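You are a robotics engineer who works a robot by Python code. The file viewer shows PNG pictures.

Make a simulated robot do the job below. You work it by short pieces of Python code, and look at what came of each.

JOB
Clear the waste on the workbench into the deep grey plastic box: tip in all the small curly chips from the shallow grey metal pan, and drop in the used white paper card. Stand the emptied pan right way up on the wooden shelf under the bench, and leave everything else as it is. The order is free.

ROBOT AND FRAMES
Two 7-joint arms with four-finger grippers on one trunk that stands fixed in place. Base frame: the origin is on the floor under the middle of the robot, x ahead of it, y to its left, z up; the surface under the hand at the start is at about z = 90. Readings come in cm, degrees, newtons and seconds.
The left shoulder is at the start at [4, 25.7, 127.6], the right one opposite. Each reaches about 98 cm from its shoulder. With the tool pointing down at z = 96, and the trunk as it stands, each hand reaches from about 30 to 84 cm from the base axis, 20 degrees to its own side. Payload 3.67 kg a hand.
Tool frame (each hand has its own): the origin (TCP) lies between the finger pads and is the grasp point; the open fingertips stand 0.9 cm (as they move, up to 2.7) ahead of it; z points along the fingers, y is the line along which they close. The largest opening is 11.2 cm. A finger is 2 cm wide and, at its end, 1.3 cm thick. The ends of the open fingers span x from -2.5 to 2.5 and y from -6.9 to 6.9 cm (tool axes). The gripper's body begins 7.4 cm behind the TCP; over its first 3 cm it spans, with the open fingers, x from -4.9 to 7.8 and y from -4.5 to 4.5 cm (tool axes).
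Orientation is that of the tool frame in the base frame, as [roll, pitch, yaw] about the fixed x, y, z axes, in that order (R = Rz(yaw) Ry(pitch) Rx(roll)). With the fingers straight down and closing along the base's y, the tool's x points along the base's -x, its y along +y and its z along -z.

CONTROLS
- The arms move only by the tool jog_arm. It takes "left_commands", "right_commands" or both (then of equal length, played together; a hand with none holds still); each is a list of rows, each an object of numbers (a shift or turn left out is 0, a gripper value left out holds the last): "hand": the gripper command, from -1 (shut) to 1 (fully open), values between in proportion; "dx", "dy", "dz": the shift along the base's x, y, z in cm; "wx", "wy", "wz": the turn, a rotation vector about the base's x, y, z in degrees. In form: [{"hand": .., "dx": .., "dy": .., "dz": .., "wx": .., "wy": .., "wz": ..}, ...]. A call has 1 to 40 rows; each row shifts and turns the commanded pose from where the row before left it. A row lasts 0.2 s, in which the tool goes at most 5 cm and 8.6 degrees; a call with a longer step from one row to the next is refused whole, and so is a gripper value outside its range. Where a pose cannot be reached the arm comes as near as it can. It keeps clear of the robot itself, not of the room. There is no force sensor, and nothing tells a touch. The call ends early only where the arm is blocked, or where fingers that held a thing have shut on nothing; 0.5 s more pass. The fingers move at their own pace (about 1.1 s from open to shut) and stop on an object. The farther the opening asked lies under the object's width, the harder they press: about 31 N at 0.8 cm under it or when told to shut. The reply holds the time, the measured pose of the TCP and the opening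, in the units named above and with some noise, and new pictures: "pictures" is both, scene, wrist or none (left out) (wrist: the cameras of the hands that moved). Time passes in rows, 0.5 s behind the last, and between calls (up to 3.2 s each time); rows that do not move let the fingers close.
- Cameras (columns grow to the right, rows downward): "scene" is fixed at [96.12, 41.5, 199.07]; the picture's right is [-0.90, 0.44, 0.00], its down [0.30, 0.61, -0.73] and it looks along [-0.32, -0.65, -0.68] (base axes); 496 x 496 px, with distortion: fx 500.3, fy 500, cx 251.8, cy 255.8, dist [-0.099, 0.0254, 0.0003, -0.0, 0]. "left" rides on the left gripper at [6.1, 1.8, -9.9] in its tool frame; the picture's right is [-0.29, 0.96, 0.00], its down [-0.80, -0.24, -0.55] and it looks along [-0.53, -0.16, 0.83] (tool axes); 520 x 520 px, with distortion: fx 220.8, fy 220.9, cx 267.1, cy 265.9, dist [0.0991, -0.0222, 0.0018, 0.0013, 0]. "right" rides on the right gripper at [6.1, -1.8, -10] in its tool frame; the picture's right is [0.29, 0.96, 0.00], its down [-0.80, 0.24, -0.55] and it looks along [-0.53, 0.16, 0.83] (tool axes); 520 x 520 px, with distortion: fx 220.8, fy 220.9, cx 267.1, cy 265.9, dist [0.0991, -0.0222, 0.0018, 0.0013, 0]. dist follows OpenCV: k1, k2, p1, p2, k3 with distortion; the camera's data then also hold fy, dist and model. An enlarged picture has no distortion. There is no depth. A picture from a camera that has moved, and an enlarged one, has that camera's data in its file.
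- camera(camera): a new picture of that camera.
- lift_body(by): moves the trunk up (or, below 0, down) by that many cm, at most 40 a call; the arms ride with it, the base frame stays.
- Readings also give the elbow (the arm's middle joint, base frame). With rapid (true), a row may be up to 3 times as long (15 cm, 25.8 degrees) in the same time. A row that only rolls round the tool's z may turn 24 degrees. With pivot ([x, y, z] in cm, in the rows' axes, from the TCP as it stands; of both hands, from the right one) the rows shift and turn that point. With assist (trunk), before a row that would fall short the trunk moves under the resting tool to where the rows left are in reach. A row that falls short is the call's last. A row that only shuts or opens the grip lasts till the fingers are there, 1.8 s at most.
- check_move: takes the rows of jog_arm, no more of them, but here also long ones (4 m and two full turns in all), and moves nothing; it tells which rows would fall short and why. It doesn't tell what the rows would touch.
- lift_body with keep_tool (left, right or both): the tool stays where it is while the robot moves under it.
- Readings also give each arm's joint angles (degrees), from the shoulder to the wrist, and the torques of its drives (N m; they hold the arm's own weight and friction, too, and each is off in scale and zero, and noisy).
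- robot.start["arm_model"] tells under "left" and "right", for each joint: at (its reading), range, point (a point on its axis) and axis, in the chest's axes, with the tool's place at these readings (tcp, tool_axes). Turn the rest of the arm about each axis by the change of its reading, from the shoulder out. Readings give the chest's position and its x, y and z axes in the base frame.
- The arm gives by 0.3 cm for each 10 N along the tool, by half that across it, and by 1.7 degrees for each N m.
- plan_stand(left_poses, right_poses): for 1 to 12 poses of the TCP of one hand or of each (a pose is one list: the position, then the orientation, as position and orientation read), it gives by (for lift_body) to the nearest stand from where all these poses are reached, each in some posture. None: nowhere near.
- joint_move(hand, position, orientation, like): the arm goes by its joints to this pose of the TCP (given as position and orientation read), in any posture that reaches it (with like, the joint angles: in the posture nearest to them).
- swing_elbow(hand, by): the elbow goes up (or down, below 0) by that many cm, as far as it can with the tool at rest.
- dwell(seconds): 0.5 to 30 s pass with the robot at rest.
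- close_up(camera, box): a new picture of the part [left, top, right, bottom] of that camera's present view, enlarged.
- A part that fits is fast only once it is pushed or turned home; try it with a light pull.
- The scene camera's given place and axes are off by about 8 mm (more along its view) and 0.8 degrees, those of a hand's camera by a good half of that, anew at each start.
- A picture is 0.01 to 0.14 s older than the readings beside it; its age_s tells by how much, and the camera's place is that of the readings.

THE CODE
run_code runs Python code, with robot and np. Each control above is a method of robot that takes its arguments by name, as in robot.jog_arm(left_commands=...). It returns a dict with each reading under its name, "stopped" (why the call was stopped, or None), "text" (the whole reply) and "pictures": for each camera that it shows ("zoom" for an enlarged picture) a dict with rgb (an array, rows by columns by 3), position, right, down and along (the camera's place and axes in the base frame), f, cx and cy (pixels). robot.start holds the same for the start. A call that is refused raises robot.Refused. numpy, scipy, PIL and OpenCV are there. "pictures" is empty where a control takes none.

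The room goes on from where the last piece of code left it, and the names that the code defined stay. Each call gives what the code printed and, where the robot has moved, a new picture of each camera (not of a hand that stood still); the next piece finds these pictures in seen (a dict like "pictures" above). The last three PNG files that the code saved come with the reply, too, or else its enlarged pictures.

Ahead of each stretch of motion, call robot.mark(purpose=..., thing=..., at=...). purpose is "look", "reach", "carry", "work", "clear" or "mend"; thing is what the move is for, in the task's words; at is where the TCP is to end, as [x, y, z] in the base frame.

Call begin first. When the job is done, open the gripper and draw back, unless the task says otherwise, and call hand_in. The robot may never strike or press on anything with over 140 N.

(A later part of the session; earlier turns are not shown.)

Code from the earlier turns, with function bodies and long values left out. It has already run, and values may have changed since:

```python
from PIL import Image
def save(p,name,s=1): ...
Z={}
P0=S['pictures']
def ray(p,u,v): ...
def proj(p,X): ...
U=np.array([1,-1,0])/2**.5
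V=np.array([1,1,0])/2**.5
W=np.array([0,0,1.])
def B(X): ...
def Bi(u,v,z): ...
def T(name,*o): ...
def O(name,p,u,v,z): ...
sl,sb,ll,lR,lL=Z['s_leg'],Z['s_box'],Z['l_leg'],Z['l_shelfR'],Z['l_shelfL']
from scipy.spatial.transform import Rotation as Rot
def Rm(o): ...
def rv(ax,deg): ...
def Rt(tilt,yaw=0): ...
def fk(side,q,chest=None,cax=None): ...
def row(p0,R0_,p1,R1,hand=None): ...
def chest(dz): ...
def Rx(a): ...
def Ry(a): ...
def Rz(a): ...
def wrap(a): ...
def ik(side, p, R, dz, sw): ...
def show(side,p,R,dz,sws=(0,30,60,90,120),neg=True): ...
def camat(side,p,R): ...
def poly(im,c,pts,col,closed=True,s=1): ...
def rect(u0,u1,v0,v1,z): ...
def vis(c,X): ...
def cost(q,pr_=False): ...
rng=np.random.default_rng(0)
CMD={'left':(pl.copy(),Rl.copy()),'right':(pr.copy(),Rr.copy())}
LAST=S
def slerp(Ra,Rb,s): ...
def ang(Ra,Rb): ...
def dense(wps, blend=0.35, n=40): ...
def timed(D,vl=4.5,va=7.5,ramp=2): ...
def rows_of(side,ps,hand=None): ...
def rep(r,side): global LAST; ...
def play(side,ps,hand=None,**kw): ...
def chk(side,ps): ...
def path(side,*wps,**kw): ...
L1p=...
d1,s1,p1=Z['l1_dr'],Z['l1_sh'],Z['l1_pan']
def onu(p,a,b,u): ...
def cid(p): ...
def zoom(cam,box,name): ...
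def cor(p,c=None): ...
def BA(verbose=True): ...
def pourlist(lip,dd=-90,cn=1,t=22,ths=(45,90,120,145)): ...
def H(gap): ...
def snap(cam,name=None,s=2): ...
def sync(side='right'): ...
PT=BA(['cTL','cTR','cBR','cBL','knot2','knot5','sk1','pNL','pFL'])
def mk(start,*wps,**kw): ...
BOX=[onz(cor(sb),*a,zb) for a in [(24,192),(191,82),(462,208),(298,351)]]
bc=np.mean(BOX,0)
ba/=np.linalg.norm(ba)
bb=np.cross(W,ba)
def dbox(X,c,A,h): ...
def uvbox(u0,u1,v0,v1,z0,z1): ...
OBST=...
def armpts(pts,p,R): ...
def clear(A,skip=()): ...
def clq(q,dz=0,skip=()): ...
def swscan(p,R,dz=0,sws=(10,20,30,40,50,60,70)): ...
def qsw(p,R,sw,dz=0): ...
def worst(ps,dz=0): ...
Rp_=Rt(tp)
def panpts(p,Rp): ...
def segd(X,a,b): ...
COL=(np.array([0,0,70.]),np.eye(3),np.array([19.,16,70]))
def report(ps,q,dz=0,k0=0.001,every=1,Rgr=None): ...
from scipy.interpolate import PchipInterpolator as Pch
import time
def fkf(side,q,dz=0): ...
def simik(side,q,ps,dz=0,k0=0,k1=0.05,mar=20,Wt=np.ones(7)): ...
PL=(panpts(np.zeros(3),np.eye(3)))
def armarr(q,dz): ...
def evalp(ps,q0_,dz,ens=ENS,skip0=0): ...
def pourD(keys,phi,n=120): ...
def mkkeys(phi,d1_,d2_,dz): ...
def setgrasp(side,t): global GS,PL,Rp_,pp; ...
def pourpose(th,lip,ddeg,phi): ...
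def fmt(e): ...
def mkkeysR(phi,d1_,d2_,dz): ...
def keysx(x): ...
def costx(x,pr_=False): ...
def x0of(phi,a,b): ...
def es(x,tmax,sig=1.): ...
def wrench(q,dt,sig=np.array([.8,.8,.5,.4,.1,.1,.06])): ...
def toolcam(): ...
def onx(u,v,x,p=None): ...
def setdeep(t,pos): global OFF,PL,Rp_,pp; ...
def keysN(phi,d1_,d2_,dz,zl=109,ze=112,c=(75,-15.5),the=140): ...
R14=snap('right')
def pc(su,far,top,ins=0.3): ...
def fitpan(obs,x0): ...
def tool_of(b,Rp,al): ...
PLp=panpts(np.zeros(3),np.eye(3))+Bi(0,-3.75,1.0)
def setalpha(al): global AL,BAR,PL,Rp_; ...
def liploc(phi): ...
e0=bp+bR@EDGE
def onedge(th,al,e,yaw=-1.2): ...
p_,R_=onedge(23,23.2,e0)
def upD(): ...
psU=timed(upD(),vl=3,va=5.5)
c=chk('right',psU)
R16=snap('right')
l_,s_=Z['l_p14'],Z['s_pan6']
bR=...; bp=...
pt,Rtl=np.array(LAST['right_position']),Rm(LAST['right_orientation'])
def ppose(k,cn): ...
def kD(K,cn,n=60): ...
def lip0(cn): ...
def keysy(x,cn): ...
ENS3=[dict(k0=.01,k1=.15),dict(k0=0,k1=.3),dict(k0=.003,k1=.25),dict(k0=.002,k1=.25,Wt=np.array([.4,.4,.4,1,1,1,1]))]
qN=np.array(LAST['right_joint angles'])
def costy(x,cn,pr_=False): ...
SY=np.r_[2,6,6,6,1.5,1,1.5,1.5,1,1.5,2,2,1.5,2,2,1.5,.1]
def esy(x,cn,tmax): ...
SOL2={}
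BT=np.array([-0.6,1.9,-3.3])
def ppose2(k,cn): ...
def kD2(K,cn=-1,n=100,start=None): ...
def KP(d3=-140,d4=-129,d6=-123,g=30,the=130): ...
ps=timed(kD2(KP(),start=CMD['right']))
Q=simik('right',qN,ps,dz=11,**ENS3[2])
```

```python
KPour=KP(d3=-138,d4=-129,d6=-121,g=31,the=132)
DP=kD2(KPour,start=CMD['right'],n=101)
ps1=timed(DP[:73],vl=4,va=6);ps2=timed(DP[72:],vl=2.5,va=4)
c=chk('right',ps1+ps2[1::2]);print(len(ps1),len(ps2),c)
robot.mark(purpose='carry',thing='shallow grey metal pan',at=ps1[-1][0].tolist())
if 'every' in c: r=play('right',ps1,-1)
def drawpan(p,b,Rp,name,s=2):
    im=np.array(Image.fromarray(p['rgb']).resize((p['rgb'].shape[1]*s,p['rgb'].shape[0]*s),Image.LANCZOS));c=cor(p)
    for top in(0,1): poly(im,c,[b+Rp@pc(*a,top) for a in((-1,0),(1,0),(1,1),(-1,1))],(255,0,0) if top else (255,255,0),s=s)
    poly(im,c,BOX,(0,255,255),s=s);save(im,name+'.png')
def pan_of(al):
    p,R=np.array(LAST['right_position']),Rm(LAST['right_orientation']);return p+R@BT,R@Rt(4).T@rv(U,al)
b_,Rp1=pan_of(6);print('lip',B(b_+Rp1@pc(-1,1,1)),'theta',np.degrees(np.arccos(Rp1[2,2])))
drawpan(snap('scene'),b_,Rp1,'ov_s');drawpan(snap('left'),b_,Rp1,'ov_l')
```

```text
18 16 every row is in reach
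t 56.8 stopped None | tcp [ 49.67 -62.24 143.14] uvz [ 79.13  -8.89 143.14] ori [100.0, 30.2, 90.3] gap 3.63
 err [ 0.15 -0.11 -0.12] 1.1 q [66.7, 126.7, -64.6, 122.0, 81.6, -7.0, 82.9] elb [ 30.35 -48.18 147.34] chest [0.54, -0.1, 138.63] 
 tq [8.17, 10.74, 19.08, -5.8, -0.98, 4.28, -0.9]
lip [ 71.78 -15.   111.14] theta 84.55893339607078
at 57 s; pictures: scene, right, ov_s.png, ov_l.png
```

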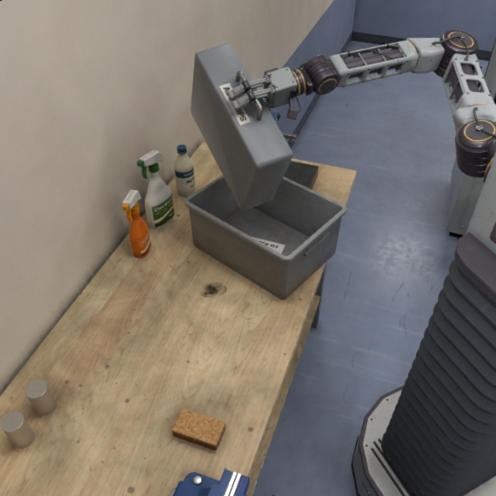

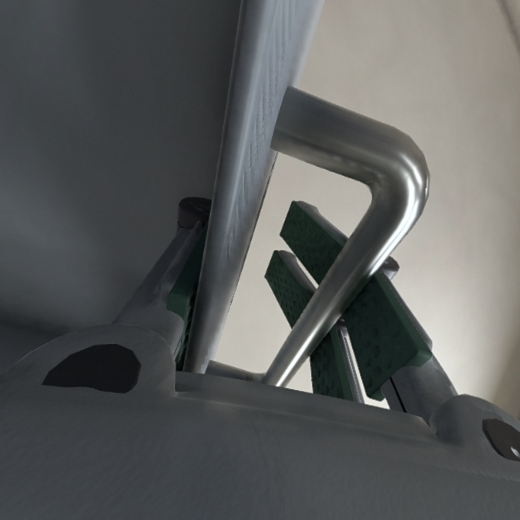

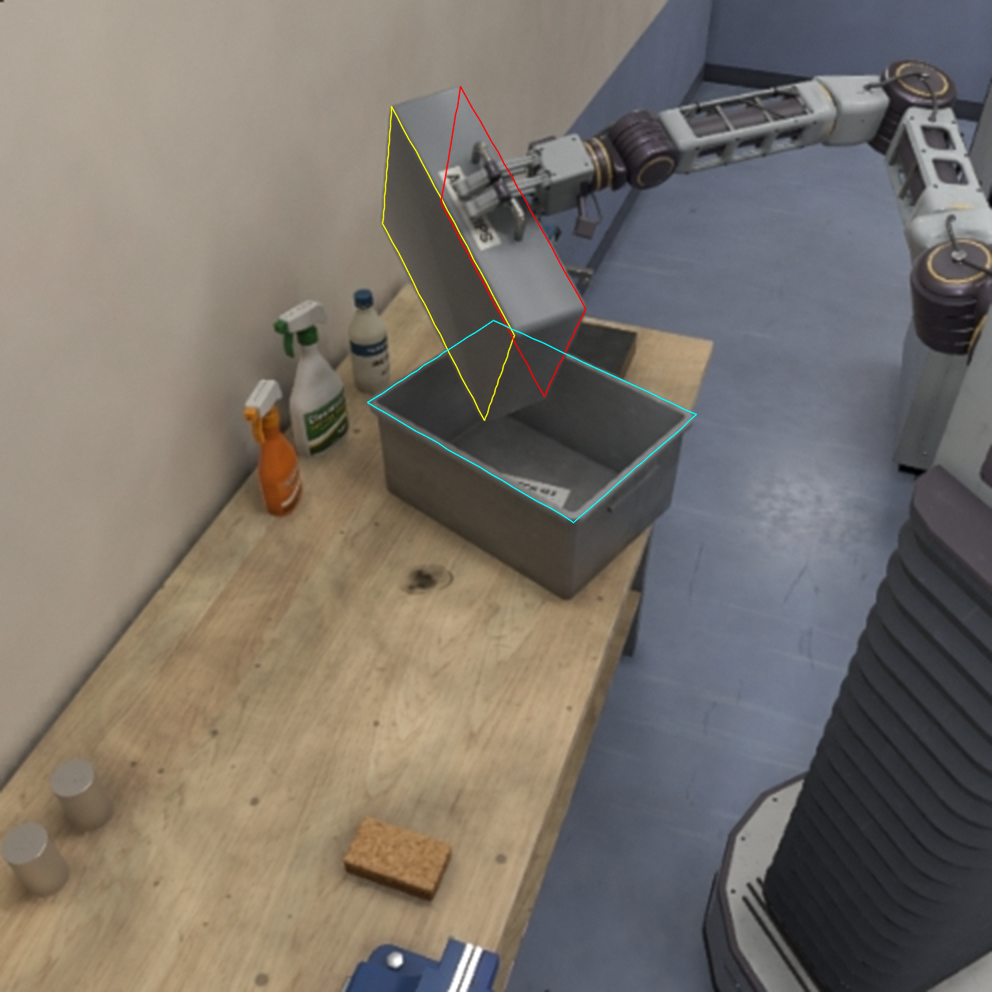

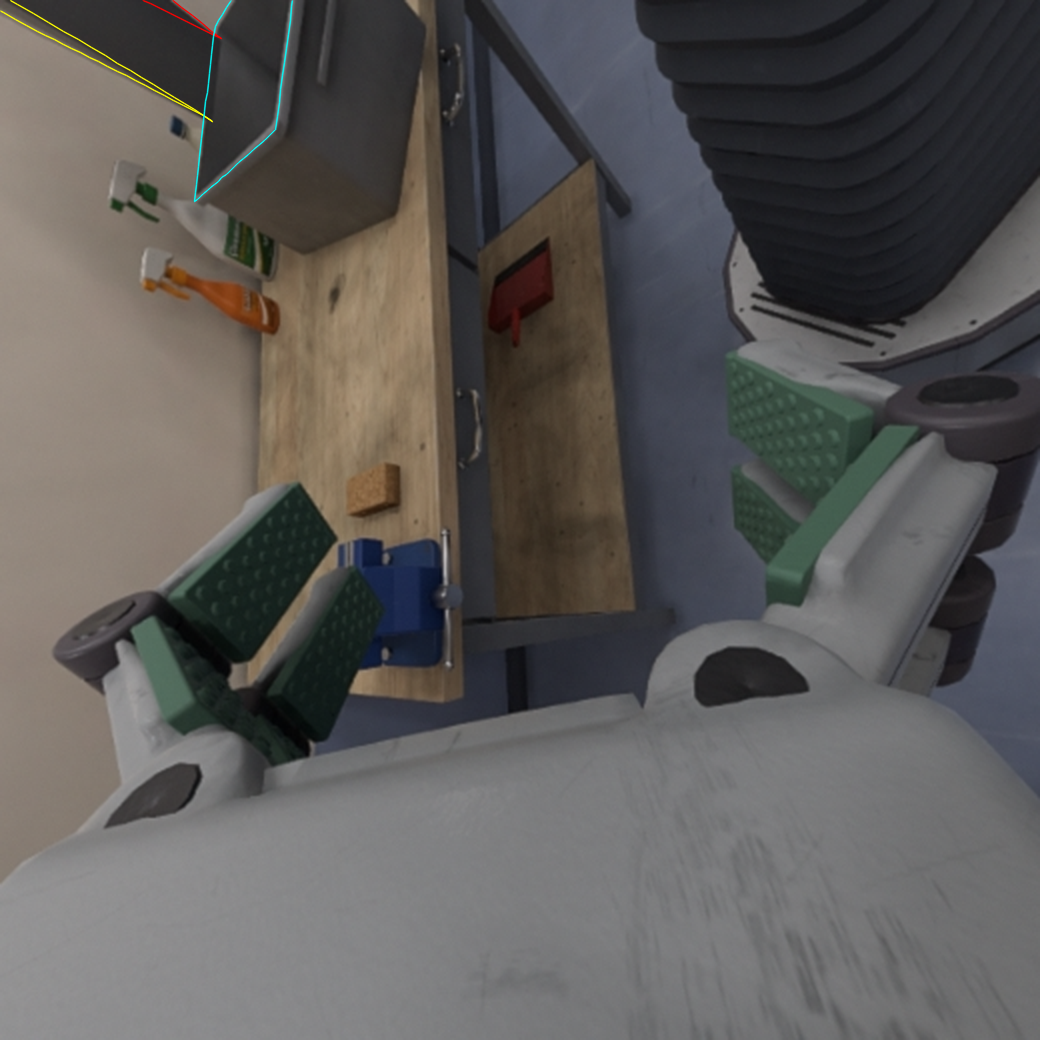

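```python
c=chk('right',ps2+ps2[::-1][1::2]+ps1[::-1][:12]);print(c)
robot.mark(purpose='work',thing='small curly chips',at=ps2[-1][0].tolist())
if 'every' in c: r=play('right',ps2+[ps2[-1]]*2,-1)
b_,Rp1=pan_of(0);print('lip',B(b_+Rp1@pc(-1,1,1)),'theta',np.degrees(np.arccos(Rp1[2,2])))
drawpan(snap('scene'),b_,Rp1,'ov_s');zoom('scene',[200,160,330,290],'s_box2');
```

```text
every row is in reach
t 61.0 stopped None | tcp [ 26.9  -67.57 137.61] uvz [ 66.8  -28.76 137.61] ori [45.5, 20.2, 80.6] gap 3.69
 err [ 0.2  -0.13  0.1 ] 2.9 q [78.8, 138.3, -109.8, 112.3, 60.4, 77.2, 94.9] elb [ 22.09 -50.73 142.36] chest [0.41, -0.26, 138.67] 
 tq [-1.68, 5.76, 17.94, 0.8, 1.94, 4.44, -0.48]
lip [ 74.41 -14.95 107.8 ] theta 129.20591527851315
at 61 s; pictures: scene, right, ov_s.png, s_box2.png
```

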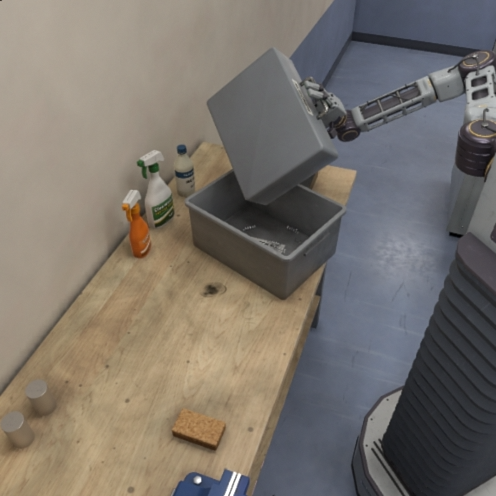

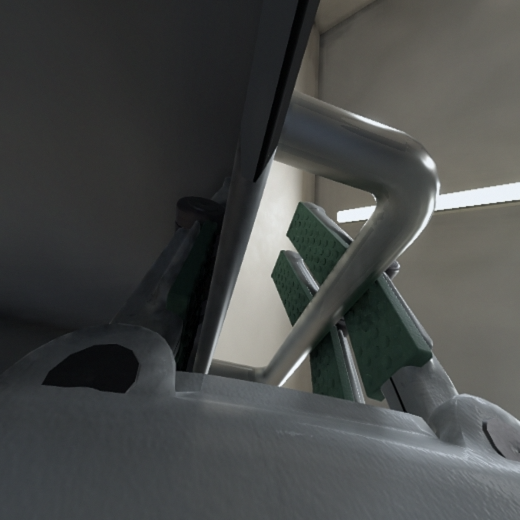

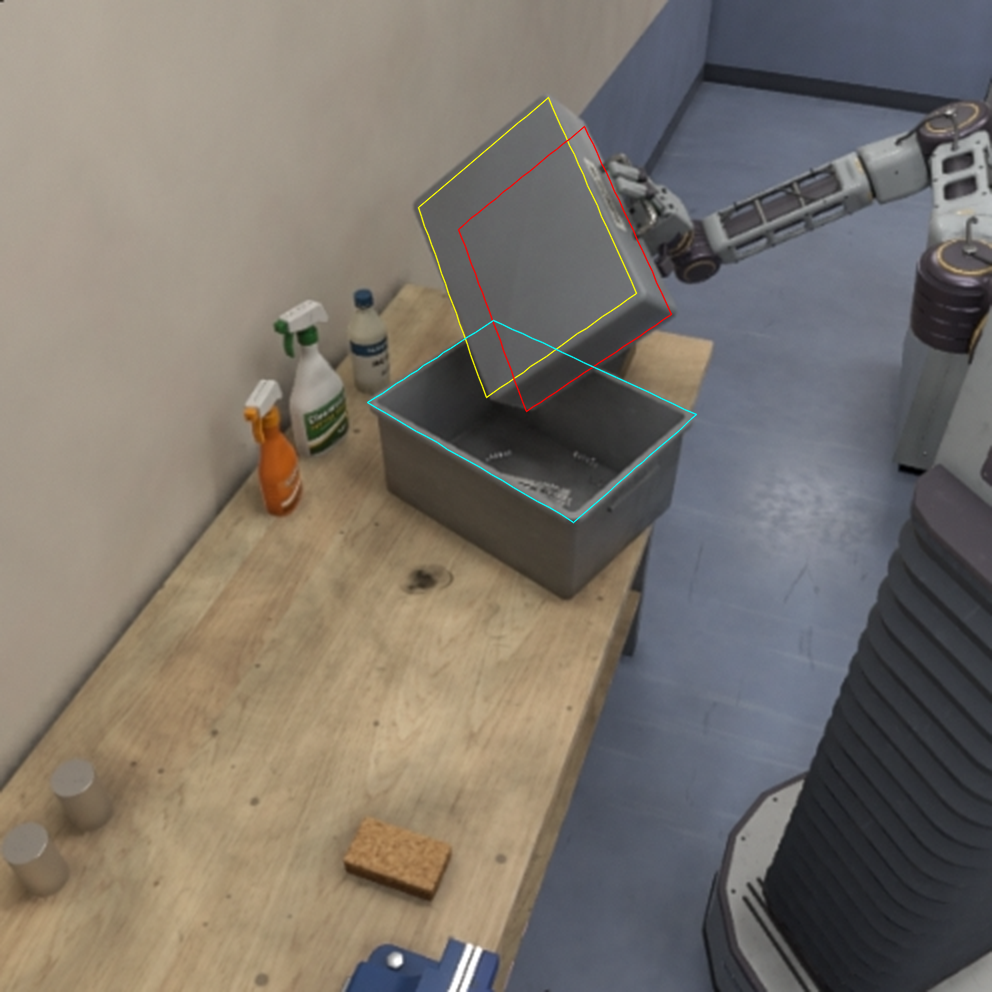

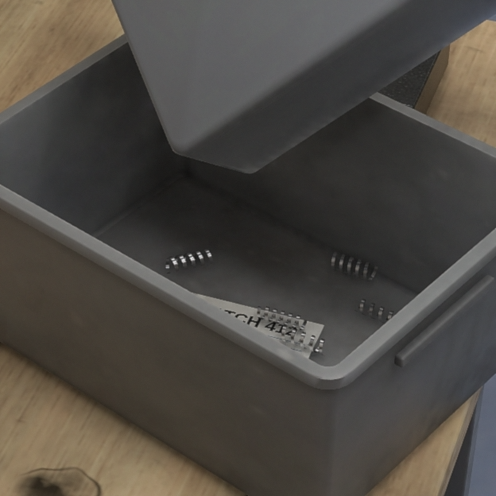

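```python
p=zoom('scene',[235,200,315,280],'s_cnt')
im=np.clip((p['rgb'][100:380].astype(float)/255)**0.8*1.6*255,0,255).astype(np.uint8);save(im,'s_cnt2.png',2.5)
```

```text
at 61 s; pictures: s_cnt.png, s_cnt2.png
```

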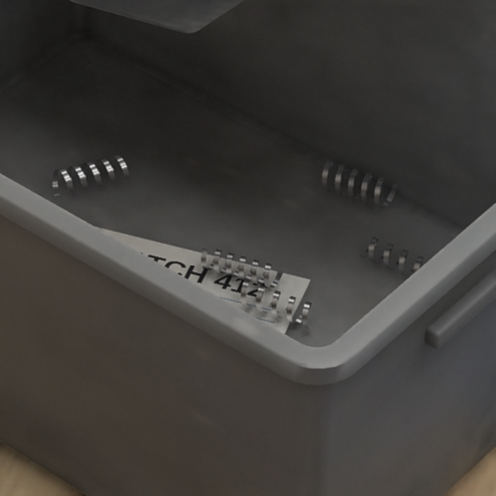

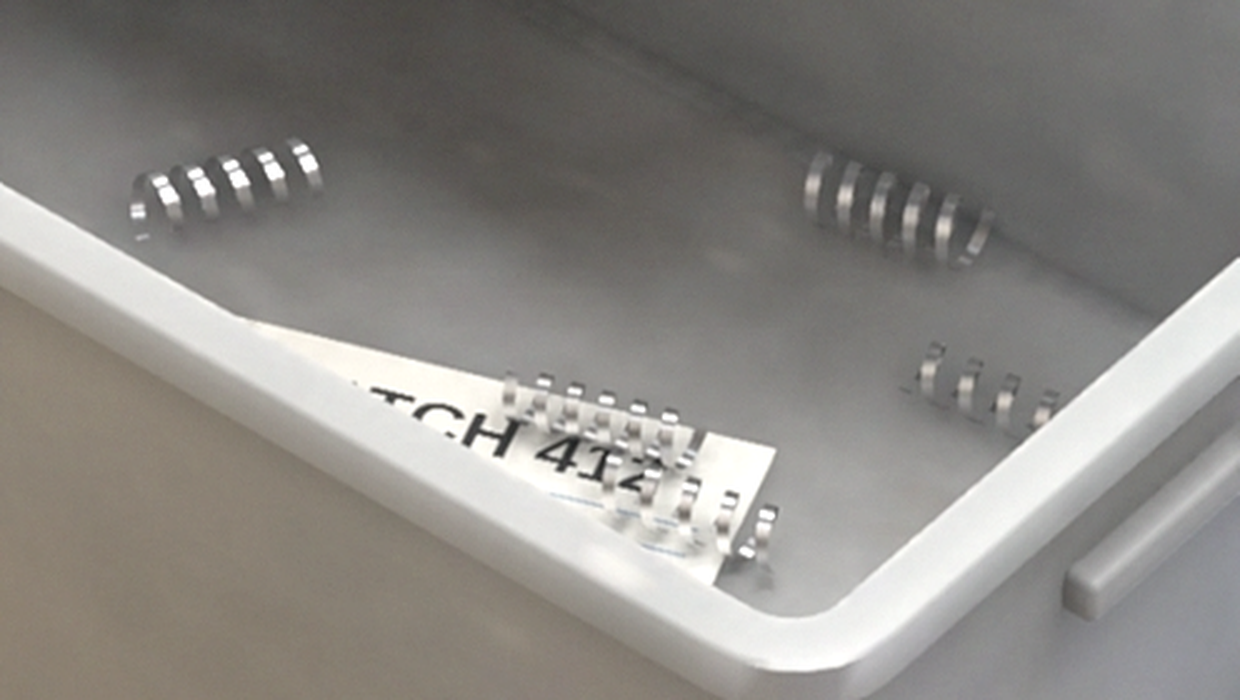

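```python
s1c,d1c,p1c=cor(s1),cor(d1),cor(p1)
T('handle',(d1c,414,272),(cor(ll),148,198));zs=np.mean([PT[k][2] for k in('sk1','sk2','sk3','sk4')]);print(zs)
O('shelf edge',s1c,418,393,zs);O('shelf edge',s1c,384,2,zs);O('shelf edge',cor(lL),0,38,zs);O('back',s1c,191,200,zs);O('dustpan',cor(L1p),244.5,164,27)
for u in(58.5,59.5,60.5):print(B(onu(d1c,372,198,u)),B(onu(d1c,373,389,u)),B(onu(d1c,447,260,u)))
OBST['drawers']=uvbox(58.5,119,-62,72,73.5,86);OBST['dh']=uvbox(55.5,60,30,46,77,82);OBST['dh2']=uvbox(55.5,60,-36,-18,77,82);OBST['shelf']=uvbox(60,112,-61,71,15,zs);OBST['block']=uvbox(62,74,45,53,90,93.2)
def epose(k):
    th,psi,u,v,z,al=k;return onedge(th,al,Bi(u,v,z),psi)
def eD(K,n=60):
    K=np.array(K,float);f=Pch(np.arange(len(K)),K);return [epose(k) for k in f(np.linspace(0,len(K)-1,n))]
def rep2(ps,q,dz,kw=ENS3[2],every=2,als=None):
    Q=simik('right',q,ps,dz=dz,**kw)
    for i,((p,R),q) in enumerate(zip(ps,Q)):
        if i%every and i<len(ps)-1:continue
        pf,_,pts,_=fkf('right',q,dz);Rp=R@Rt(4).T@rv(U,6 if als is None else als[i]);X=p+R@BT+PLp@Rp.T
        base=np.maximum(np.hypot(X[:,0],X[:,1])-34,X[:,2]-31).min()
        print(i,B(p).round(0),q.round(0),'elb',B(pts[3]).round(0),'wr',B(pts[5]).round(0),clq(q,dz),clear([(X,0)])[:2],'p-arm %.0f col %.0f err %.1f'%(min(segd(X,pts[1],pts[3]),segd(X,pts[3],pts[5]))-7,min(base,dbox(X,*COL).min()),np.linalg.norm(pf-p)))
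    return Q
gap=epose((58,90,37.5,31,98,6))
Dback=DP[::-1][:56]+dense([DP[45],epose((58,10,68,20,113,6))+((.5,.5),),epose((58,75,42,31,106,6))+((.5,.5),),gap])[1:]
psT=timed(Dback,vl=4.2,va=7.5);print(len(psT),chk('right',psT))
Q=rep2(psT,LAST['right_joint angles'],11)
```

```text
handle [ 66.15 -12.57  79.61] uvz [55.66 37.88 79.61] [0.03 0.03]
24.17682978231486
shelf edge [92.55  7.42 24.18] uvz [60.19 70.69 24.18]
shelf edge [ 43.67 -40.82  24.18] uvz [59.74  2.01 24.18]
shelf edge [ 32.59 -52.45  24.18] uvz [ 60.13 -14.04  24.18]
back [ 98.53 -62.57  24.18] uvz [113.91  25.43  24.18]
dustpan [ 53.42 -76.    27.  ] uvz [ 91.52 -15.97  27.  ]
[58.5  32.24 80.58] [58.5  44.75 80.69] [58.5  34.39 74.95]
[59.5  31.54 79.91] [59.5  44.28 80.02] [59.5  33.73 74.18]
[60.5  30.84 79.24] [60.5  43.82 79.35] [60.5  33.07 73.4 ]
32 every row is in reach
0 [ 67. -28. 138.] [  78.  137. -109.  113.   62.   76.   92.] elb [ 23. -50. 142.] wr [ 57. -41. 123.] (11.7, 'garm', 3) (7.7, 'boxL') p-arm 9 col 38 err 0.0
2 [ 69. -23. 140.] [ 70. 138. -98. 118.  66.  61.  91.] elb [ 23. -50. 146.] wr [ 57. -38. 129.] (16.7, 'garm', 3) (6.4, 'boxL') p-arm 9 col 38 err 0.0
4 [ 73. -18. 142.] [ 65. 138. -85. 123.  70.  41.  89.] elb [ 24. -49. 149.] wr [ 58. -34. 136.] (22.0, 'boxR', 3) (4.4, 'boxL') p-arm 9 col 38 err 0.0
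6 [ 77. -12. 142.] [ 62. 133. -72. 123.  76.  16.  87.] elb [ 27. -48. 150.] wr [ 61. -27. 142.] (26.8, 'boxR', 3) (3.4, 'boxL') p-arm 9 col 39 err 0.0
8 [ 80.  -8. 144.] [ 72. 121. -64. 120.  76. -18.  86.] elb [ 33. -48. 145.] wr [ 63. -21. 148.] (32.1, 'boxN', 5) (5.4, 'boxL') p-arm 9 col 40 err 0.0
10 [ 79.  -4. 144.] [ 68. 112. -52. 117.  81. -40.  89.] elb [ 38. -46. 145.] wr [ 63. -16. 154.] (33.0, 'bottles', 7) (7.6, 'boxL') p-arm 9 col 37 err 0.0
12 [ 78.   4. 143.] [ 66. 100. -47. 114.  83. -49.  94.] elb [ 44. -42. 142.] wr [ 64.  -9. 154.] (31.9, 'boxN', 0) (4.7, 'boxL') p-arm 9 col 34 err 0.0
14 [ 75.  12. 141.] [ 65.  89. -44. 111.  87. -54.  89.] elb [ 48. -37. 140.] wr [ 65.  -4. 154.] (27.4, 'boxR', 1) (5.0, 'boxL') p-arm 9 col 31 err 0.0
16 [ 71.  19. 140.] [ 66.  77. -43. 107.  90. -59.  82.] elb [ 52. -32. 137.] wr [ 66.   2. 153.] (22.4, 'boxR', 1) (6.5, 'boxL') p-arm 9 col 29 err 0.0
18 [ 67.  26. 139.] [ 67.  66. -44. 103.  94. -64.  74.] elb [ 54. -26. 134.] wr [ 66.   8. 152.] (19.1, 'boxR', 1) (8.2, 'boxL') p-arm 9 col 27 err 0.0
20 [ 60.  30. 137.] [ 66.  58. -44. 101. 100. -68.  65.] elb [ 55. -22. 133.] wr [ 64.  13. 151.] (17.2, 'boxR', 1) (9.2, 'boxL') p-arm 9 col 25 err 0.0
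22 [ 53.  32. 136.] [ 65.  53. -44. 102. 105. -72.  57.] elb [ 55. -19. 131.] wr [ 61.  17. 149.] (15.6, 'boxN', 1) (9.6, 'boxL') p-arm 9 col 23 err 0.0
24 [ 45.  33. 134.] [ 63.  48. -45. 104. 109. -76.  51.] elb [ 55. -16. 129.] wr [ 57.  20. 148.] (13.9, 'boxN', 1) (11.4, 'boxL') p-arm 9 col 19 err 0.0
26 [ 37.  33. 132.] [ 62.  41. -47. 106. 112. -80.  45.] elb [ 54. -12. 128.] wr [ 52.  24. 146.] (12.1, 'boxN', 1) (13.9, 'vise') p-arm 9 col 14 err 0.0
28 [ 30.  33. 129.] [ 61.  34. -50. 107. 113. -84.  38.] elb [ 53.  -8. 126.] wr [ 47.  27. 143.] (10.3, 'boxN', 1) (9.3, 'vise') p-arm 9 col 10 err 0.0
30 [ 26.  31. 124.] [ 57.  32. -54. 108. 113. -87.  30.] elb [ 52.  -8. 123.] wr [ 43.  29. 138.] (8.2, 'boxN', 1) (8.5, 'vise') p-arm 9 col 7 err 0.0
31 [ 25.  31. 123.] [ 56.  31. -54. 108. 112. -87.  28.] elb [ 51.  -7. 123.] wr [ 43.  29. 137.] (7.7, 'boxN', 1) (8.3, 'vise') p-arm 8 col 7 err 0.0
at 61 s; pictures: scene
```

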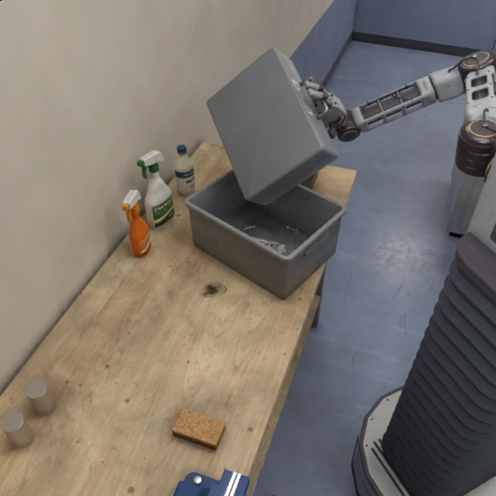

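```python
cs=cor(P0['scene'])
for a in [(457,265),(487,185),(436,294)]:
    o,d=ray(cs,*a);print([ (o+d*(y-o[1])/d[1]).round(1) for y in(-15,-10)])
def sws(P_,dz,L=(0,10,20,30,40,50,60)):
    for sw in L:
        for q,mg,e,w in ik('right',*P_,dz,sw):
            if q[5]<0 and abs(q[1])<90: print('   ',sw,q.round(0),'m',round(mg),'elb',B(e).round(0),'wr',B(w).round(0),clq(q,dz))
print('gap');sws(gap,11)
ze=zs+.8
for k in [(52,90,37.5,31,ze+10,6),(45,85,66,27,ze+2,6),(45,70,66,27,ze+2,6),(20,85,81,25,ze,12),(0,90,89,24,ze,4)]:
    print(k,B(epose(k)[0]));sws(epose(k),-39.5,(0,20,30,40,50))
```

```text
[array([ 12.6, -15. , 113.3]), array([ 20. , -10. , 120.9])]
[array([ 12.8, -15. , 137.5]), array([ 20.2, -10. , 143. ])]
[array([ 16.5, -15. , 104.6]), array([ 23.5, -10. , 112.9])]
gap
    0 [  28.   -9.  -16.  108.   74. -130.   31.] m -15 elb [ 30.   3. 109.] wr [ 43.  29. 137.] (20.8, 'boxN', 1)
    10 [  30.   -1.  -21.  108.   82. -123.   33.] m -8 elb [ 34.   0. 110.] wr [ 43.  29. 137.] (15.9, 'boxN', 1)
    20 [  34.    7.  -27.  108.   89. -115.   34.] m 0 elb [ 38.  -2. 111.] wr [ 43.  29. 137.] (11.4, 'boxN', 1)
    30 [  38.   14.  -33.  108.   95. -108.   33.] m 7 elb [ 42.  -4. 113.] wr [ 43.  29. 137.] (7.6, 'boxN', 1)
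    40 [  44.   21.  -40.  108.  101. -100.   32.] m 15 elb [ 46.  -5. 116.] wr [ 43.  29. 137.] (5.5, 'boxN', 1)
    50 [ 50.  27. -48. 108. 108. -93.  30.] m 22 elb [ 49.  -7. 120.] wr [ 43.  29. 137.] (5.8, 'boxN', 1)
    60 [ 58.  33. -57. 108. 114. -86.  28.] m 29 elb [ 52.  -8. 124.] wr [ 43.  29. 137.] (8.6, 'boxN', 1)
(52, 90, 37.5, 31, np.float64(34.976829782314866), 6) [22.81 30.63 58.54]
    0 [  14.   -6.  -22.  107.   56. -123.   12.] m -8 elb [25. -4. 55.] wr [39. 29. 74.] (10.1, 'dh', 3)
    20 [  22.    9.  -33.  107.   72. -109.   19.] m 6 elb [35. -7. 57.] wr [39. 29. 74.] (10.1, 'dh', 3)
    30 [  27.   16.  -40.  107.   79. -102.   21.] m 13 elb [39. -8. 59.] wr [39. 29. 74.] (10.1, 'dh', 3)
    40 [ 33.  22. -47. 107.  86. -95.  22.] m 20 elb [43. -9. 61.] wr [39. 29. 74.] (10.1, 'dh', 3)
    50 [ 41.  28. -55. 107.  92. -87.  22.] m 28 elb [47. -9. 65.] wr [39. 29. 74.] (7.3, 'drawers', 1)
(45, 85, 66, 27, np.float64(26.976829782314862), 6) [48.58 28.15 48.58]
    0 [  27.    0.    1.   79.   39. -123.  -22.] m -8 elb [34. -2. 58.] wr [62. 25. 66.] (0.7, 'drawers', 3)
    20 [  28.   14.  -15.   79.   59. -114.  -14.] m 1 elb [40. -7. 59.] wr [62. 25. 66.] (0.8, 'drawers', 3)
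    30 [  31.   20.  -23.   79.   68. -109.  -11.] m 6 elb [42. -9. 61.] wr [62. 25. 66.] (0.8, 'drawers', 3)
    40 [  34.   26.  -31.   79.   77. -103.   -9.] m 12 elb [ 45. -11.  63.] wr [62. 25. 66.] (0.8, 'drawers', 3)
    50 [ 38.  31. -41.  79.  85. -97.  -8.] m 18 elb [ 48. -12.  65.] wr [62. 25. 66.] (0.8, 'drawers', 3)
(45, 70, 66, 27, np.float64(26.976829782314862), 6) [49.48 32.62 48.58]
    0 [  28.   -0.   -0.   78.   41. -113.   -9.] m 2 elb [34. -2. 58.] wr [62. 26. 66.] (0.7, 'drawers', 3)
    20 [  29.   13.  -16.   78.   59. -104.   -1.] m 11 elb [40. -6. 60.] wr [62. 26. 66.] (0.8, 'drawers', 3)
    30 [ 32.  19. -24.  78.  68. -99.   1.] m 16 elb [42. -8. 61.] wr [62. 26. 66.] (0.8, 'drawers', 3)
    40 [ 35.  25. -32.  78.  76. -93.   3.] m 22 elb [ 45. -10.  63.] wr [62. 26. 66.] (0.8, 'drawers', 3)
    50 [ 40.  30. -42.  78.  84. -88.   4.] m 27 elb [ 48. -11.  65.] wr [62. 26. 66.] (0.8, 'drawers', 3)
(20, 85, 81, 25, np.float64(24.976829782314862), 12) [56.5  26.77 37.31]
    0 [  21.   -0.   -1.   77.    9. -100.  -37.] m 15 elb [32. -4. 57.] wr [59. 25. 59.] (7.3, 'drawers', 3)
    20 [ 23.  13. -16.  77.  27. -97. -26.] m 18 elb [37. -8. 58.] wr [59. 25. 59.] (7.3, 'drawers', 3)
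    30 [ 26.  19. -25.  77.  35. -94. -21.] m 21 elb [ 40. -10.  59.] wr [59. 25. 59.] (7.3, 'drawers', 3)
    40 [ 29.  25. -33.  77.  44. -90. -16.] m 25 elb [ 43. -12.  61.] wr [59. 25. 59.] (7.3, 'drawers', 3)
    50 [ 34.  30. -43.  77.  52. -86. -12.] m 29 elb [ 46. -12.  63.] wr [59. 25. 59.] (7.3, 'drawers', 3)
(0, 90, 89, 24, np.float64(24.976829782314862), 4) [61.28 23.63 27.83]
    0 [ 19.   0.   1.  68.   0. -80. -46.] m 23 elb [31. -5. 56.] wr [60. 22. 50.] (0.5, 'shelf', 7)
    20 [ 20.  12. -15.  68.  15. -79. -36.] m 35 elb [36. -9. 57.] wr [60. 22. 50.] (0.5, 'shelf', 7)
    30 [ 22.  18. -24.  68.  23. -77. -31.] m 38 elb [ 38. -11.  58.] wr [60. 22. 50.] (0.5, 'shelf', 7)
    40 [ 25.  23. -33.  68.  30. -75. -26.] m 40 elb [ 41. -12.  59.] wr [60. 22. 50.] (0.5, 'shelf', 7)
    50 [ 29.  27. -43.  68.  37. -72. -22.] m 43 elb [ 43. -13.  61.] wr [60. 22. 50.] (0.5, 'shelf', 7)
at 61 s; pictures: none, as the robot has not moved
```

```python
KG=(53,85,39.5,32,99,6);gap=epose(KG)
Dback=DP[::-1][:56]+dense([DP[45],epose((58,10,68,20,113.5,6))+((.5,.5),),epose((56,72,43,32,107,6))+((.5,.5),),gap])[1:]
Dback=[(p+W*1.0*np.sin(np.pi*min(1,i/70)),R) for i,(p,R) in enumerate(Dback)]
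psT=timed(Dback,vl=4,va=6.5);c=chk('right',psT);print(len(psT),c)
Q=rep2(psT,LAST['right_joint angles'],11,every=5)
PEND=epose((0,90,89,25,ze,4))
robot.mark(purpose='carry',thing='emptied pan',at=PEND[0].tolist())
if 'every' in c: r=play('right',psT,-1)
b_,Rp1=pan_of(6);Sx=snap('scene');drawpan(Sx,b_,Rp1,'ov_s');drawpan(snap('left'),b_,Rp1,'ov_l')
```

```text
35 every row is in reach
0 [ 67. -28. 138.] [  78.  137. -109.  112.   62.   77.   92.] elb [ 23. -50. 142.] wr [ 57. -41. 123.] (11.6, 'garm', 3) (7.7, 'boxL') p-arm 9 col 38 err 0.0
5 [ 74. -17. 143.] [ 63. 138. -82. 123.  71.  36.  90.] elb [ 24. -49. 150.] wr [ 59. -33. 138.] (23.5, 'boxR', 3) (4.6, 'boxL') p-arm 9 col 38 err 0.0
10 [ 80.  -6. 145.] [ 59. 121. -51. 118.  80. -23.  89.] elb [ 34. -46. 149.] wr [ 63. -19. 152.] (33.7, 'bottles', 7) (7.4, 'boxL') p-arm 9 col 39 err 0.0
15 [ 76.  10. 142.] [ 50.  93. -29. 112.  86. -52.  91.] elb [ 47. -39. 141.] wr [ 65.  -6. 154.] (29.5, 'boxN', 1) (4.9, 'boxL') p-arm 9 col 32 err 0.0
20 [ 66.  26. 139.] [ 59.  60. -32. 102.  89. -70.  74.] elb [ 54. -24. 131.] wr [ 65.   9. 152.] (15.9, 'boxR', 1) (8.7, 'boxL') p-arm 9 col 27 err 0.0
25 [ 51.  33. 136.] [ 60.  45. -36. 102. 100. -79.  58.] elb [ 54. -15. 128.] wr [ 60.  19. 149.] (12.4, 'boxN', 1) (10.9, 'boxL') p-arm 9 col 22 err 0.0
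30 [ 33.  35. 131.] [ 59.  31. -44. 106. 105. -87.  45.] elb [ 52.  -7. 125.] wr [ 48.  27. 145.] (9.5, 'boxN', 1) (10.5, 'vise') p-arm 9 col 12 err 0.0
34 [ 25.  33. 123.] [ 54.  27. -51. 108. 103. -89.  35.] elb [ 50.  -5. 121.] wr [ 41.  30. 138.] (7.2, 'boxN', 1) (7.7, 'vise') p-arm 8 col 8 err 0.0
t 69.2 stopped None | tcp [ 41.17   5.74 123.08] uvz [ 25.05  33.17 123.08] ori [131.9, 2.4, -142.8] gap 3.64
 err [-0.19  0.29  0.26] 1.1 q [52.4, 26.0, -49.2, 108.9, 102.6, -90.4, 35.9] elb [ 49.73  -5.52 120.34] chest [0.72, 0.19, 138.73] 
 tq [25.21, -2.47, 14.64, 8.06, 1.99, 1.67, 0.29]
at 69 s; pictures: scene, right, ov_s.png, ov_l.png
```

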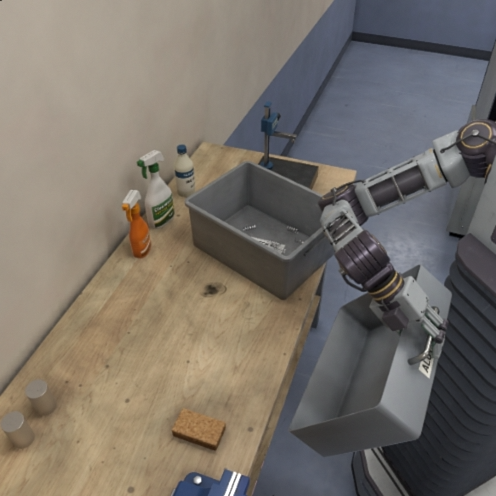

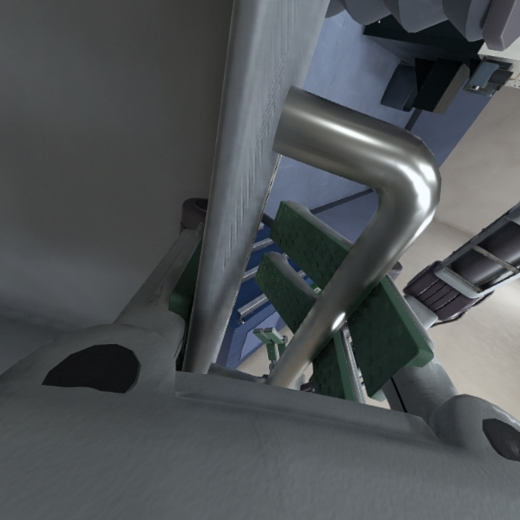

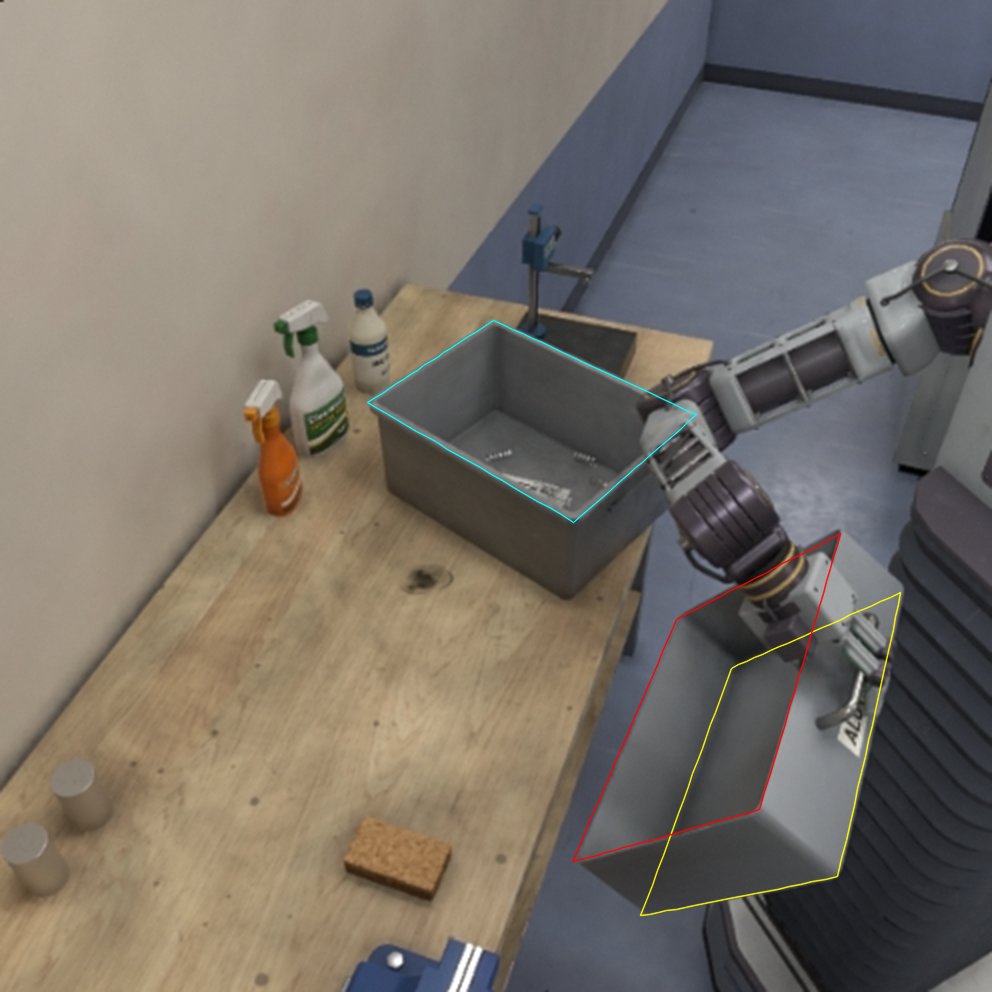

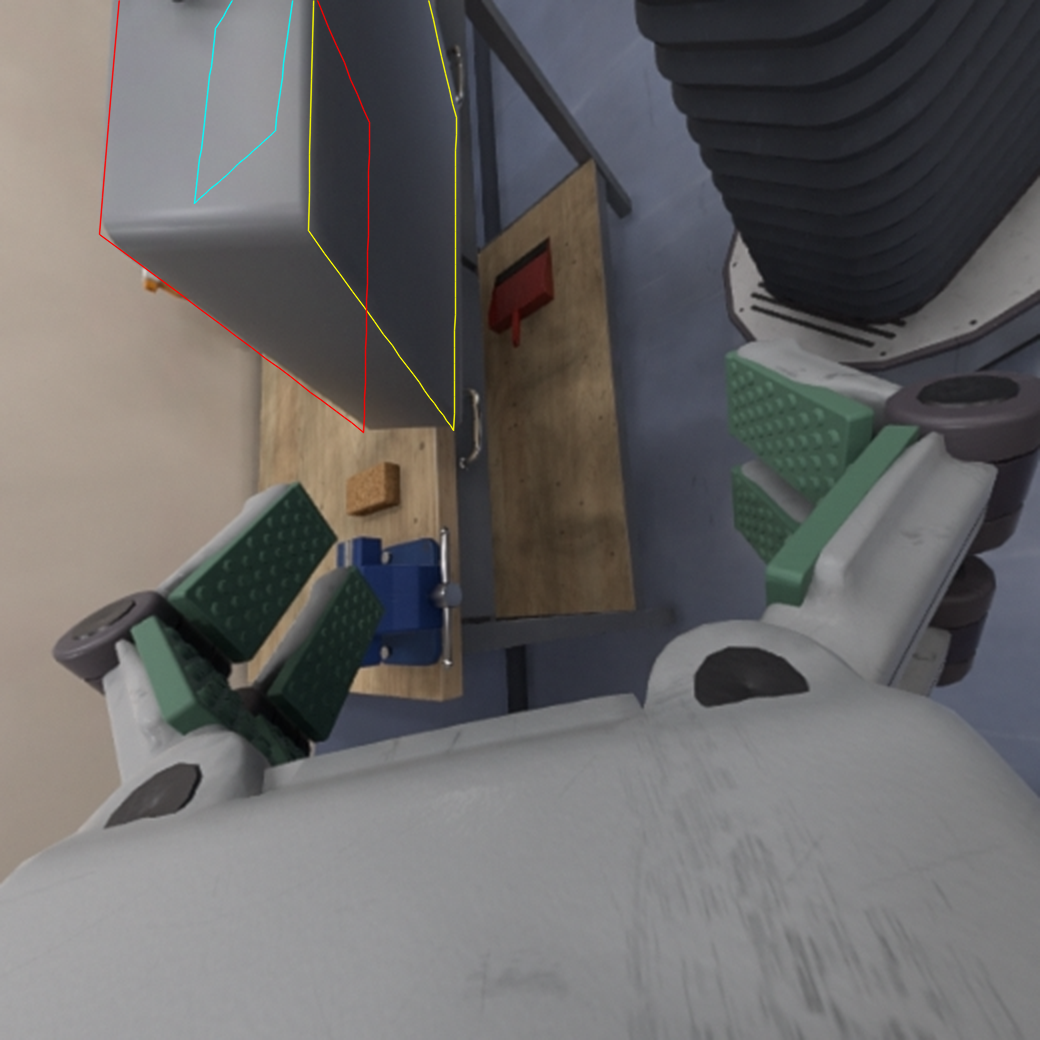

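```python
zoom('scene',[280,280,440,440],'s_empty');zoom('scene',[165,125,375,335],'s_around');zoom('scene',[215,190,315,290],'s_cnt3')
P_=CMD['right'];XP=P_[0]+P_[1]@BT+PLp@(P_[1]@Rt(4).T@rv(U,6)).T
for sw in (20,25,30,35):
    q=qsw(*P_,sw,11.1);print(sw,q.round(0),B(fkf('right',q,11.1)[2][3]),min(clq(q,dz) for dz in np.arange(11,-41,-2)))
print('pan',min(clear([(XP-d*W,0)]) for d in range(0,52,2)),dbox(XP,*COL).min())
pL,RL,ptsL,_=fkf('left',np.array(LAST['left_joint angles']),-39.7);print('left low',B(pL),B(ptsL[5]),B(ptsL[3]),LAST['trunk travel left (down, up)'])
```

```text
20 [  36.    5.  -28.  108.   82. -114.   36.] [ 38.17  -0.35 111.81] (5.8, 'top', 3)
25 [  38.    9.  -31.  108.   85. -110.   36.] [ 40.25  -1.28 112.75] (5.8, 'top', 3)
30 [  40.   13.  -34.  108.   88. -107.   36.] [ 42.25  -2.16 113.89] (4.2, 'top', 1)
35 [  43.   16.  -37.  108.   92. -103.   36.] [ 44.16  -2.99 115.22] (2.3, 'top', 1)
pan (5.2, 'top', 0) 7.568964585438323
left low [12.79 66.56 68.78] [ 3.04 81.75 81.62] [-26.2   54.62  85.55] [-50.8, 0.6]
at 69 s; pictures: s_empty.png, s_around.png, s_cnt3.png
```

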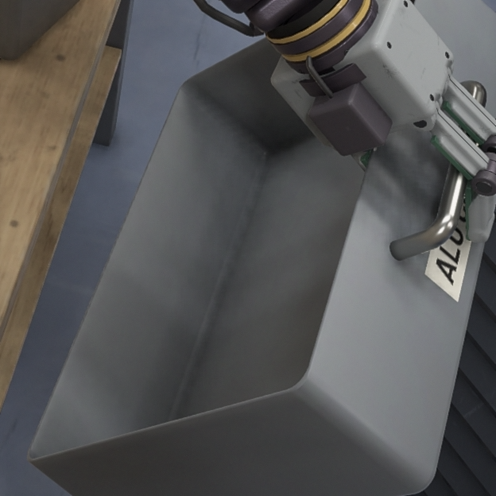

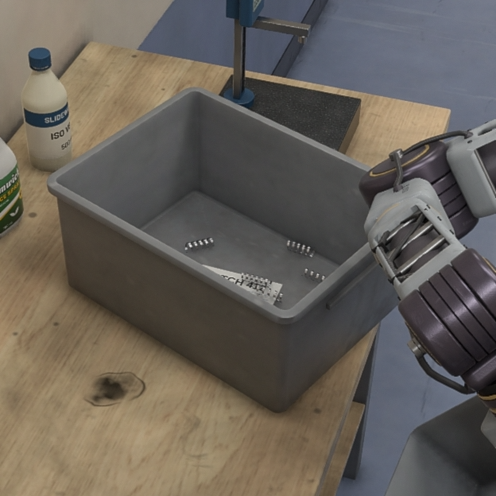

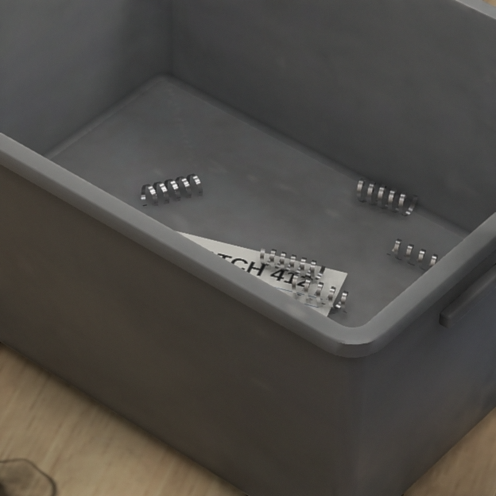

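```python
r=robot.swing_elbow(hand='right',by=-7.5);rep(r,'right')
q=np.array(r['right_joint angles']);cl=min(clq(q,dz) for dz in np.arange(11,-41,-2));print(cl)
if cl[0]>4 and abs(r['right_finger_gap']-3.65)<.2:
    r=robot.lift_body(by=-40);CMD['right']=(CMD['right'][0]-40*W,CMD['right'][1]);rep(r,'right')
    if r['stopped'] is None:
        r=robot.lift_body(by=-10);CMD['right']=(CMD['right'][0]-10*W,CMD['right'][1]);rep(r,'right');print(r['trunk travel left (down, up)'])
b_,Rp1=pan_of(6);L2p=snap('left');drawpan(L2p,b_,Rp1,'ov_l')
```

```text
t 71.2 stopped None | tcp [ 41.16   5.72 123.13] uvz [ 25.06  33.15 123.13] ori [132.5, 2.5, -143.0] gap 3.64
 err [-0.19  0.27  0.31] 0.5 q [40.1, 12.7, -34.2, 109.3, 88.9, -106.3, 37.7] elb [ 42.46  -2.48 113.95] chest [0.79, 0.23, 138.56] 
 tq [23.7, -5.35, 9.3, 9.49, 1.84, 1.68, 0.0]
(4.2, 'top', 1)
t 76.9 stopped None | tcp [41.14  5.62 83.13] uvz [25.12 33.06 83.13] ori [132.5, 2.5, -142.8] gap 3.64
 err [-0.13  0.19  0.31] 0.5 q [38.7, 10.3, -32.4, 108.7, 86.8, -108.7, 37.2] elb [40.91 -1.51 73.86] chest [0.49, 0.19, 98.74] 
 tq [23.23, -5.41, 8.71, 10.31, 1.77, 1.76, 0.07]
t 78.8 stopped None | tcp [41.05  5.45 73.21] uvz [25.17 32.88 73.21] ori [132.5, 2.7, -142.9] gap 3.64
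 err [-0.07  0.    0.39] 0.4 q [38.6, 10.4, -32.3, 108.8, 86.7, -108.6, 37.1] elb [41.13 -1.72 63.29] chest [0.45, 0.18, 88.88] 
 tq [23.51, -5.54, 7.93, 10.22, 1.83, 1.68, 0.06]
[-0.8, 50.6]
at 79 s; pictures: scene, right, left, ov_l.png
```

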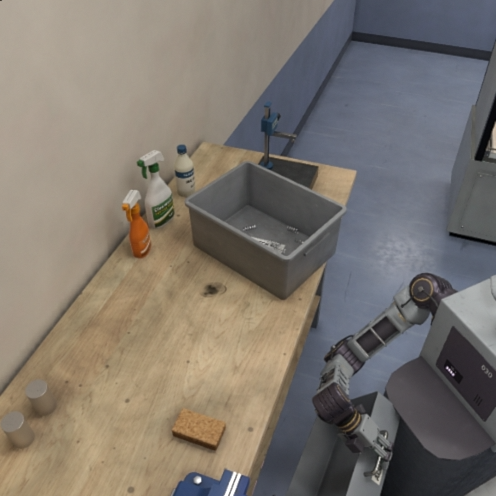

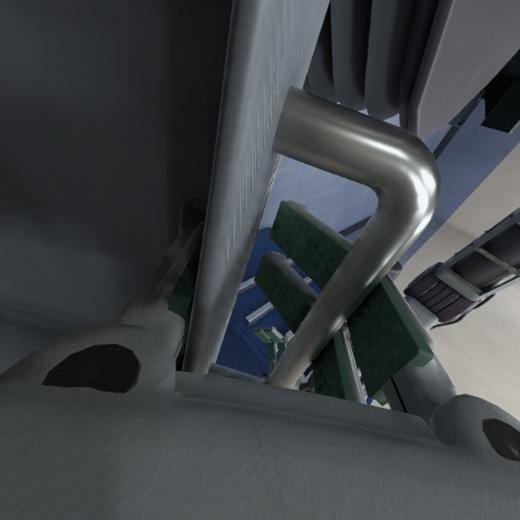

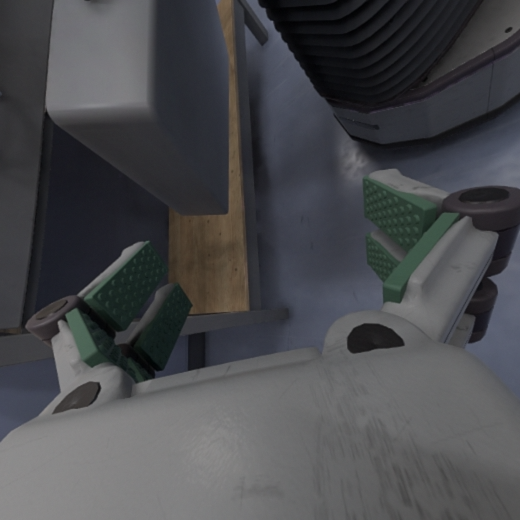

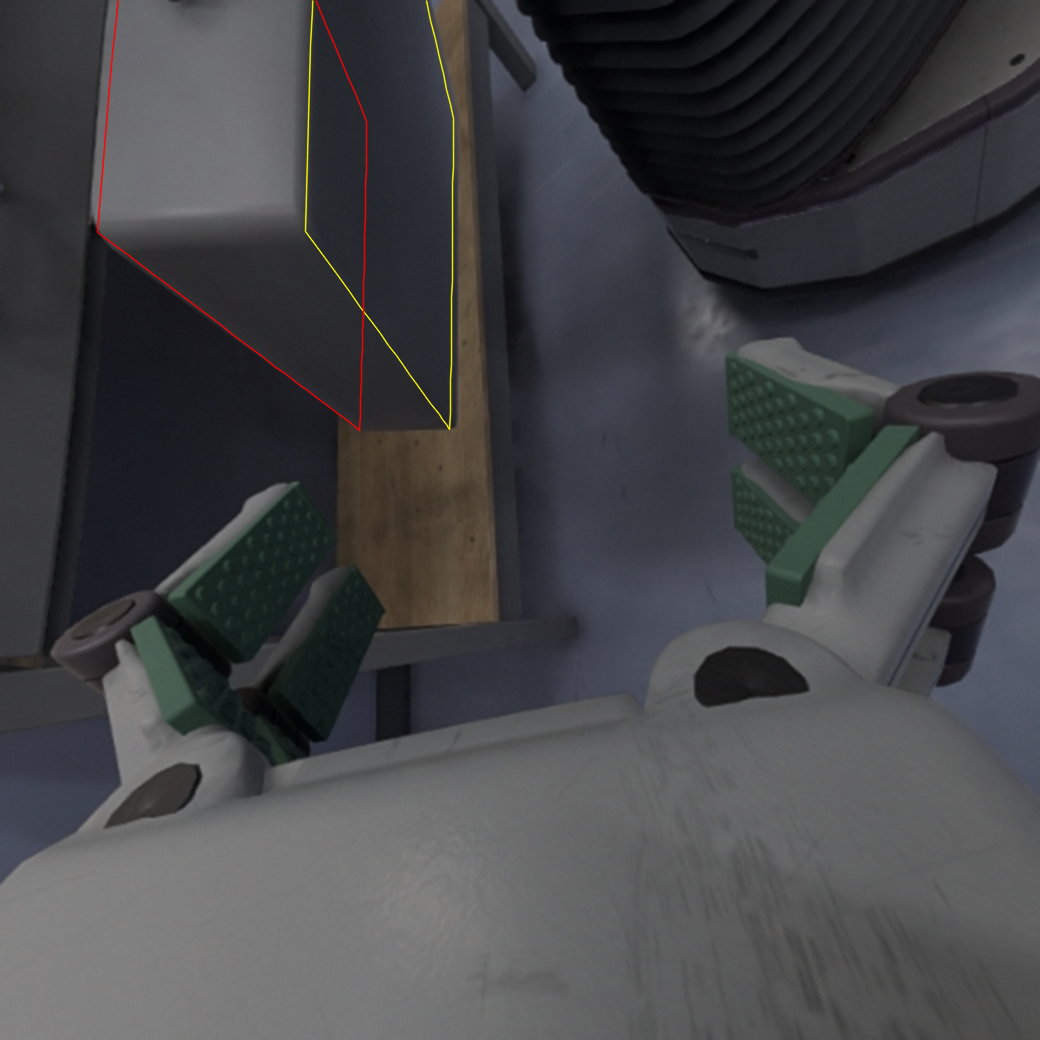

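```python
p=zoom('left',[160,160,320,320],'l2_sh');save(np.clip(p['rgb']*1.5,0,255).astype(np.uint8),'l2_sh.png')
p=zoom('left',[0,200,140,340],'l2_dr');save(np.clip(p['rgb']*2.5,0,255).astype(np.uint8),'l2_dr.png')
print(proj(cor(Z['l2_sh']),[PT[k] for k in('sk1','sk2','sk3','sk4')]))
for u in (59,60):print(B(onu(cor(L2p),21,326,u)),B(onu(cor(L2p),44,130,u)))
T('drawer corner',(cor(L2p),20.5,327),(s1c,168,405))
```

```text
[[244.67 354.6 ]
 [234.2   35.96]
 [154.34 196.34]
 [191.95 236.96]]
[59.   69.45 73.87] [59.   35.2  73.71]
[60.   69.45 73.79] [60.   34.57 73.63]
drawer corner [91.71  6.81 73.82] uvz [60.03 69.67 73.82] [0.07 0.07]
at 79 s; pictures: l2_sh.png, l2_dr.png
```

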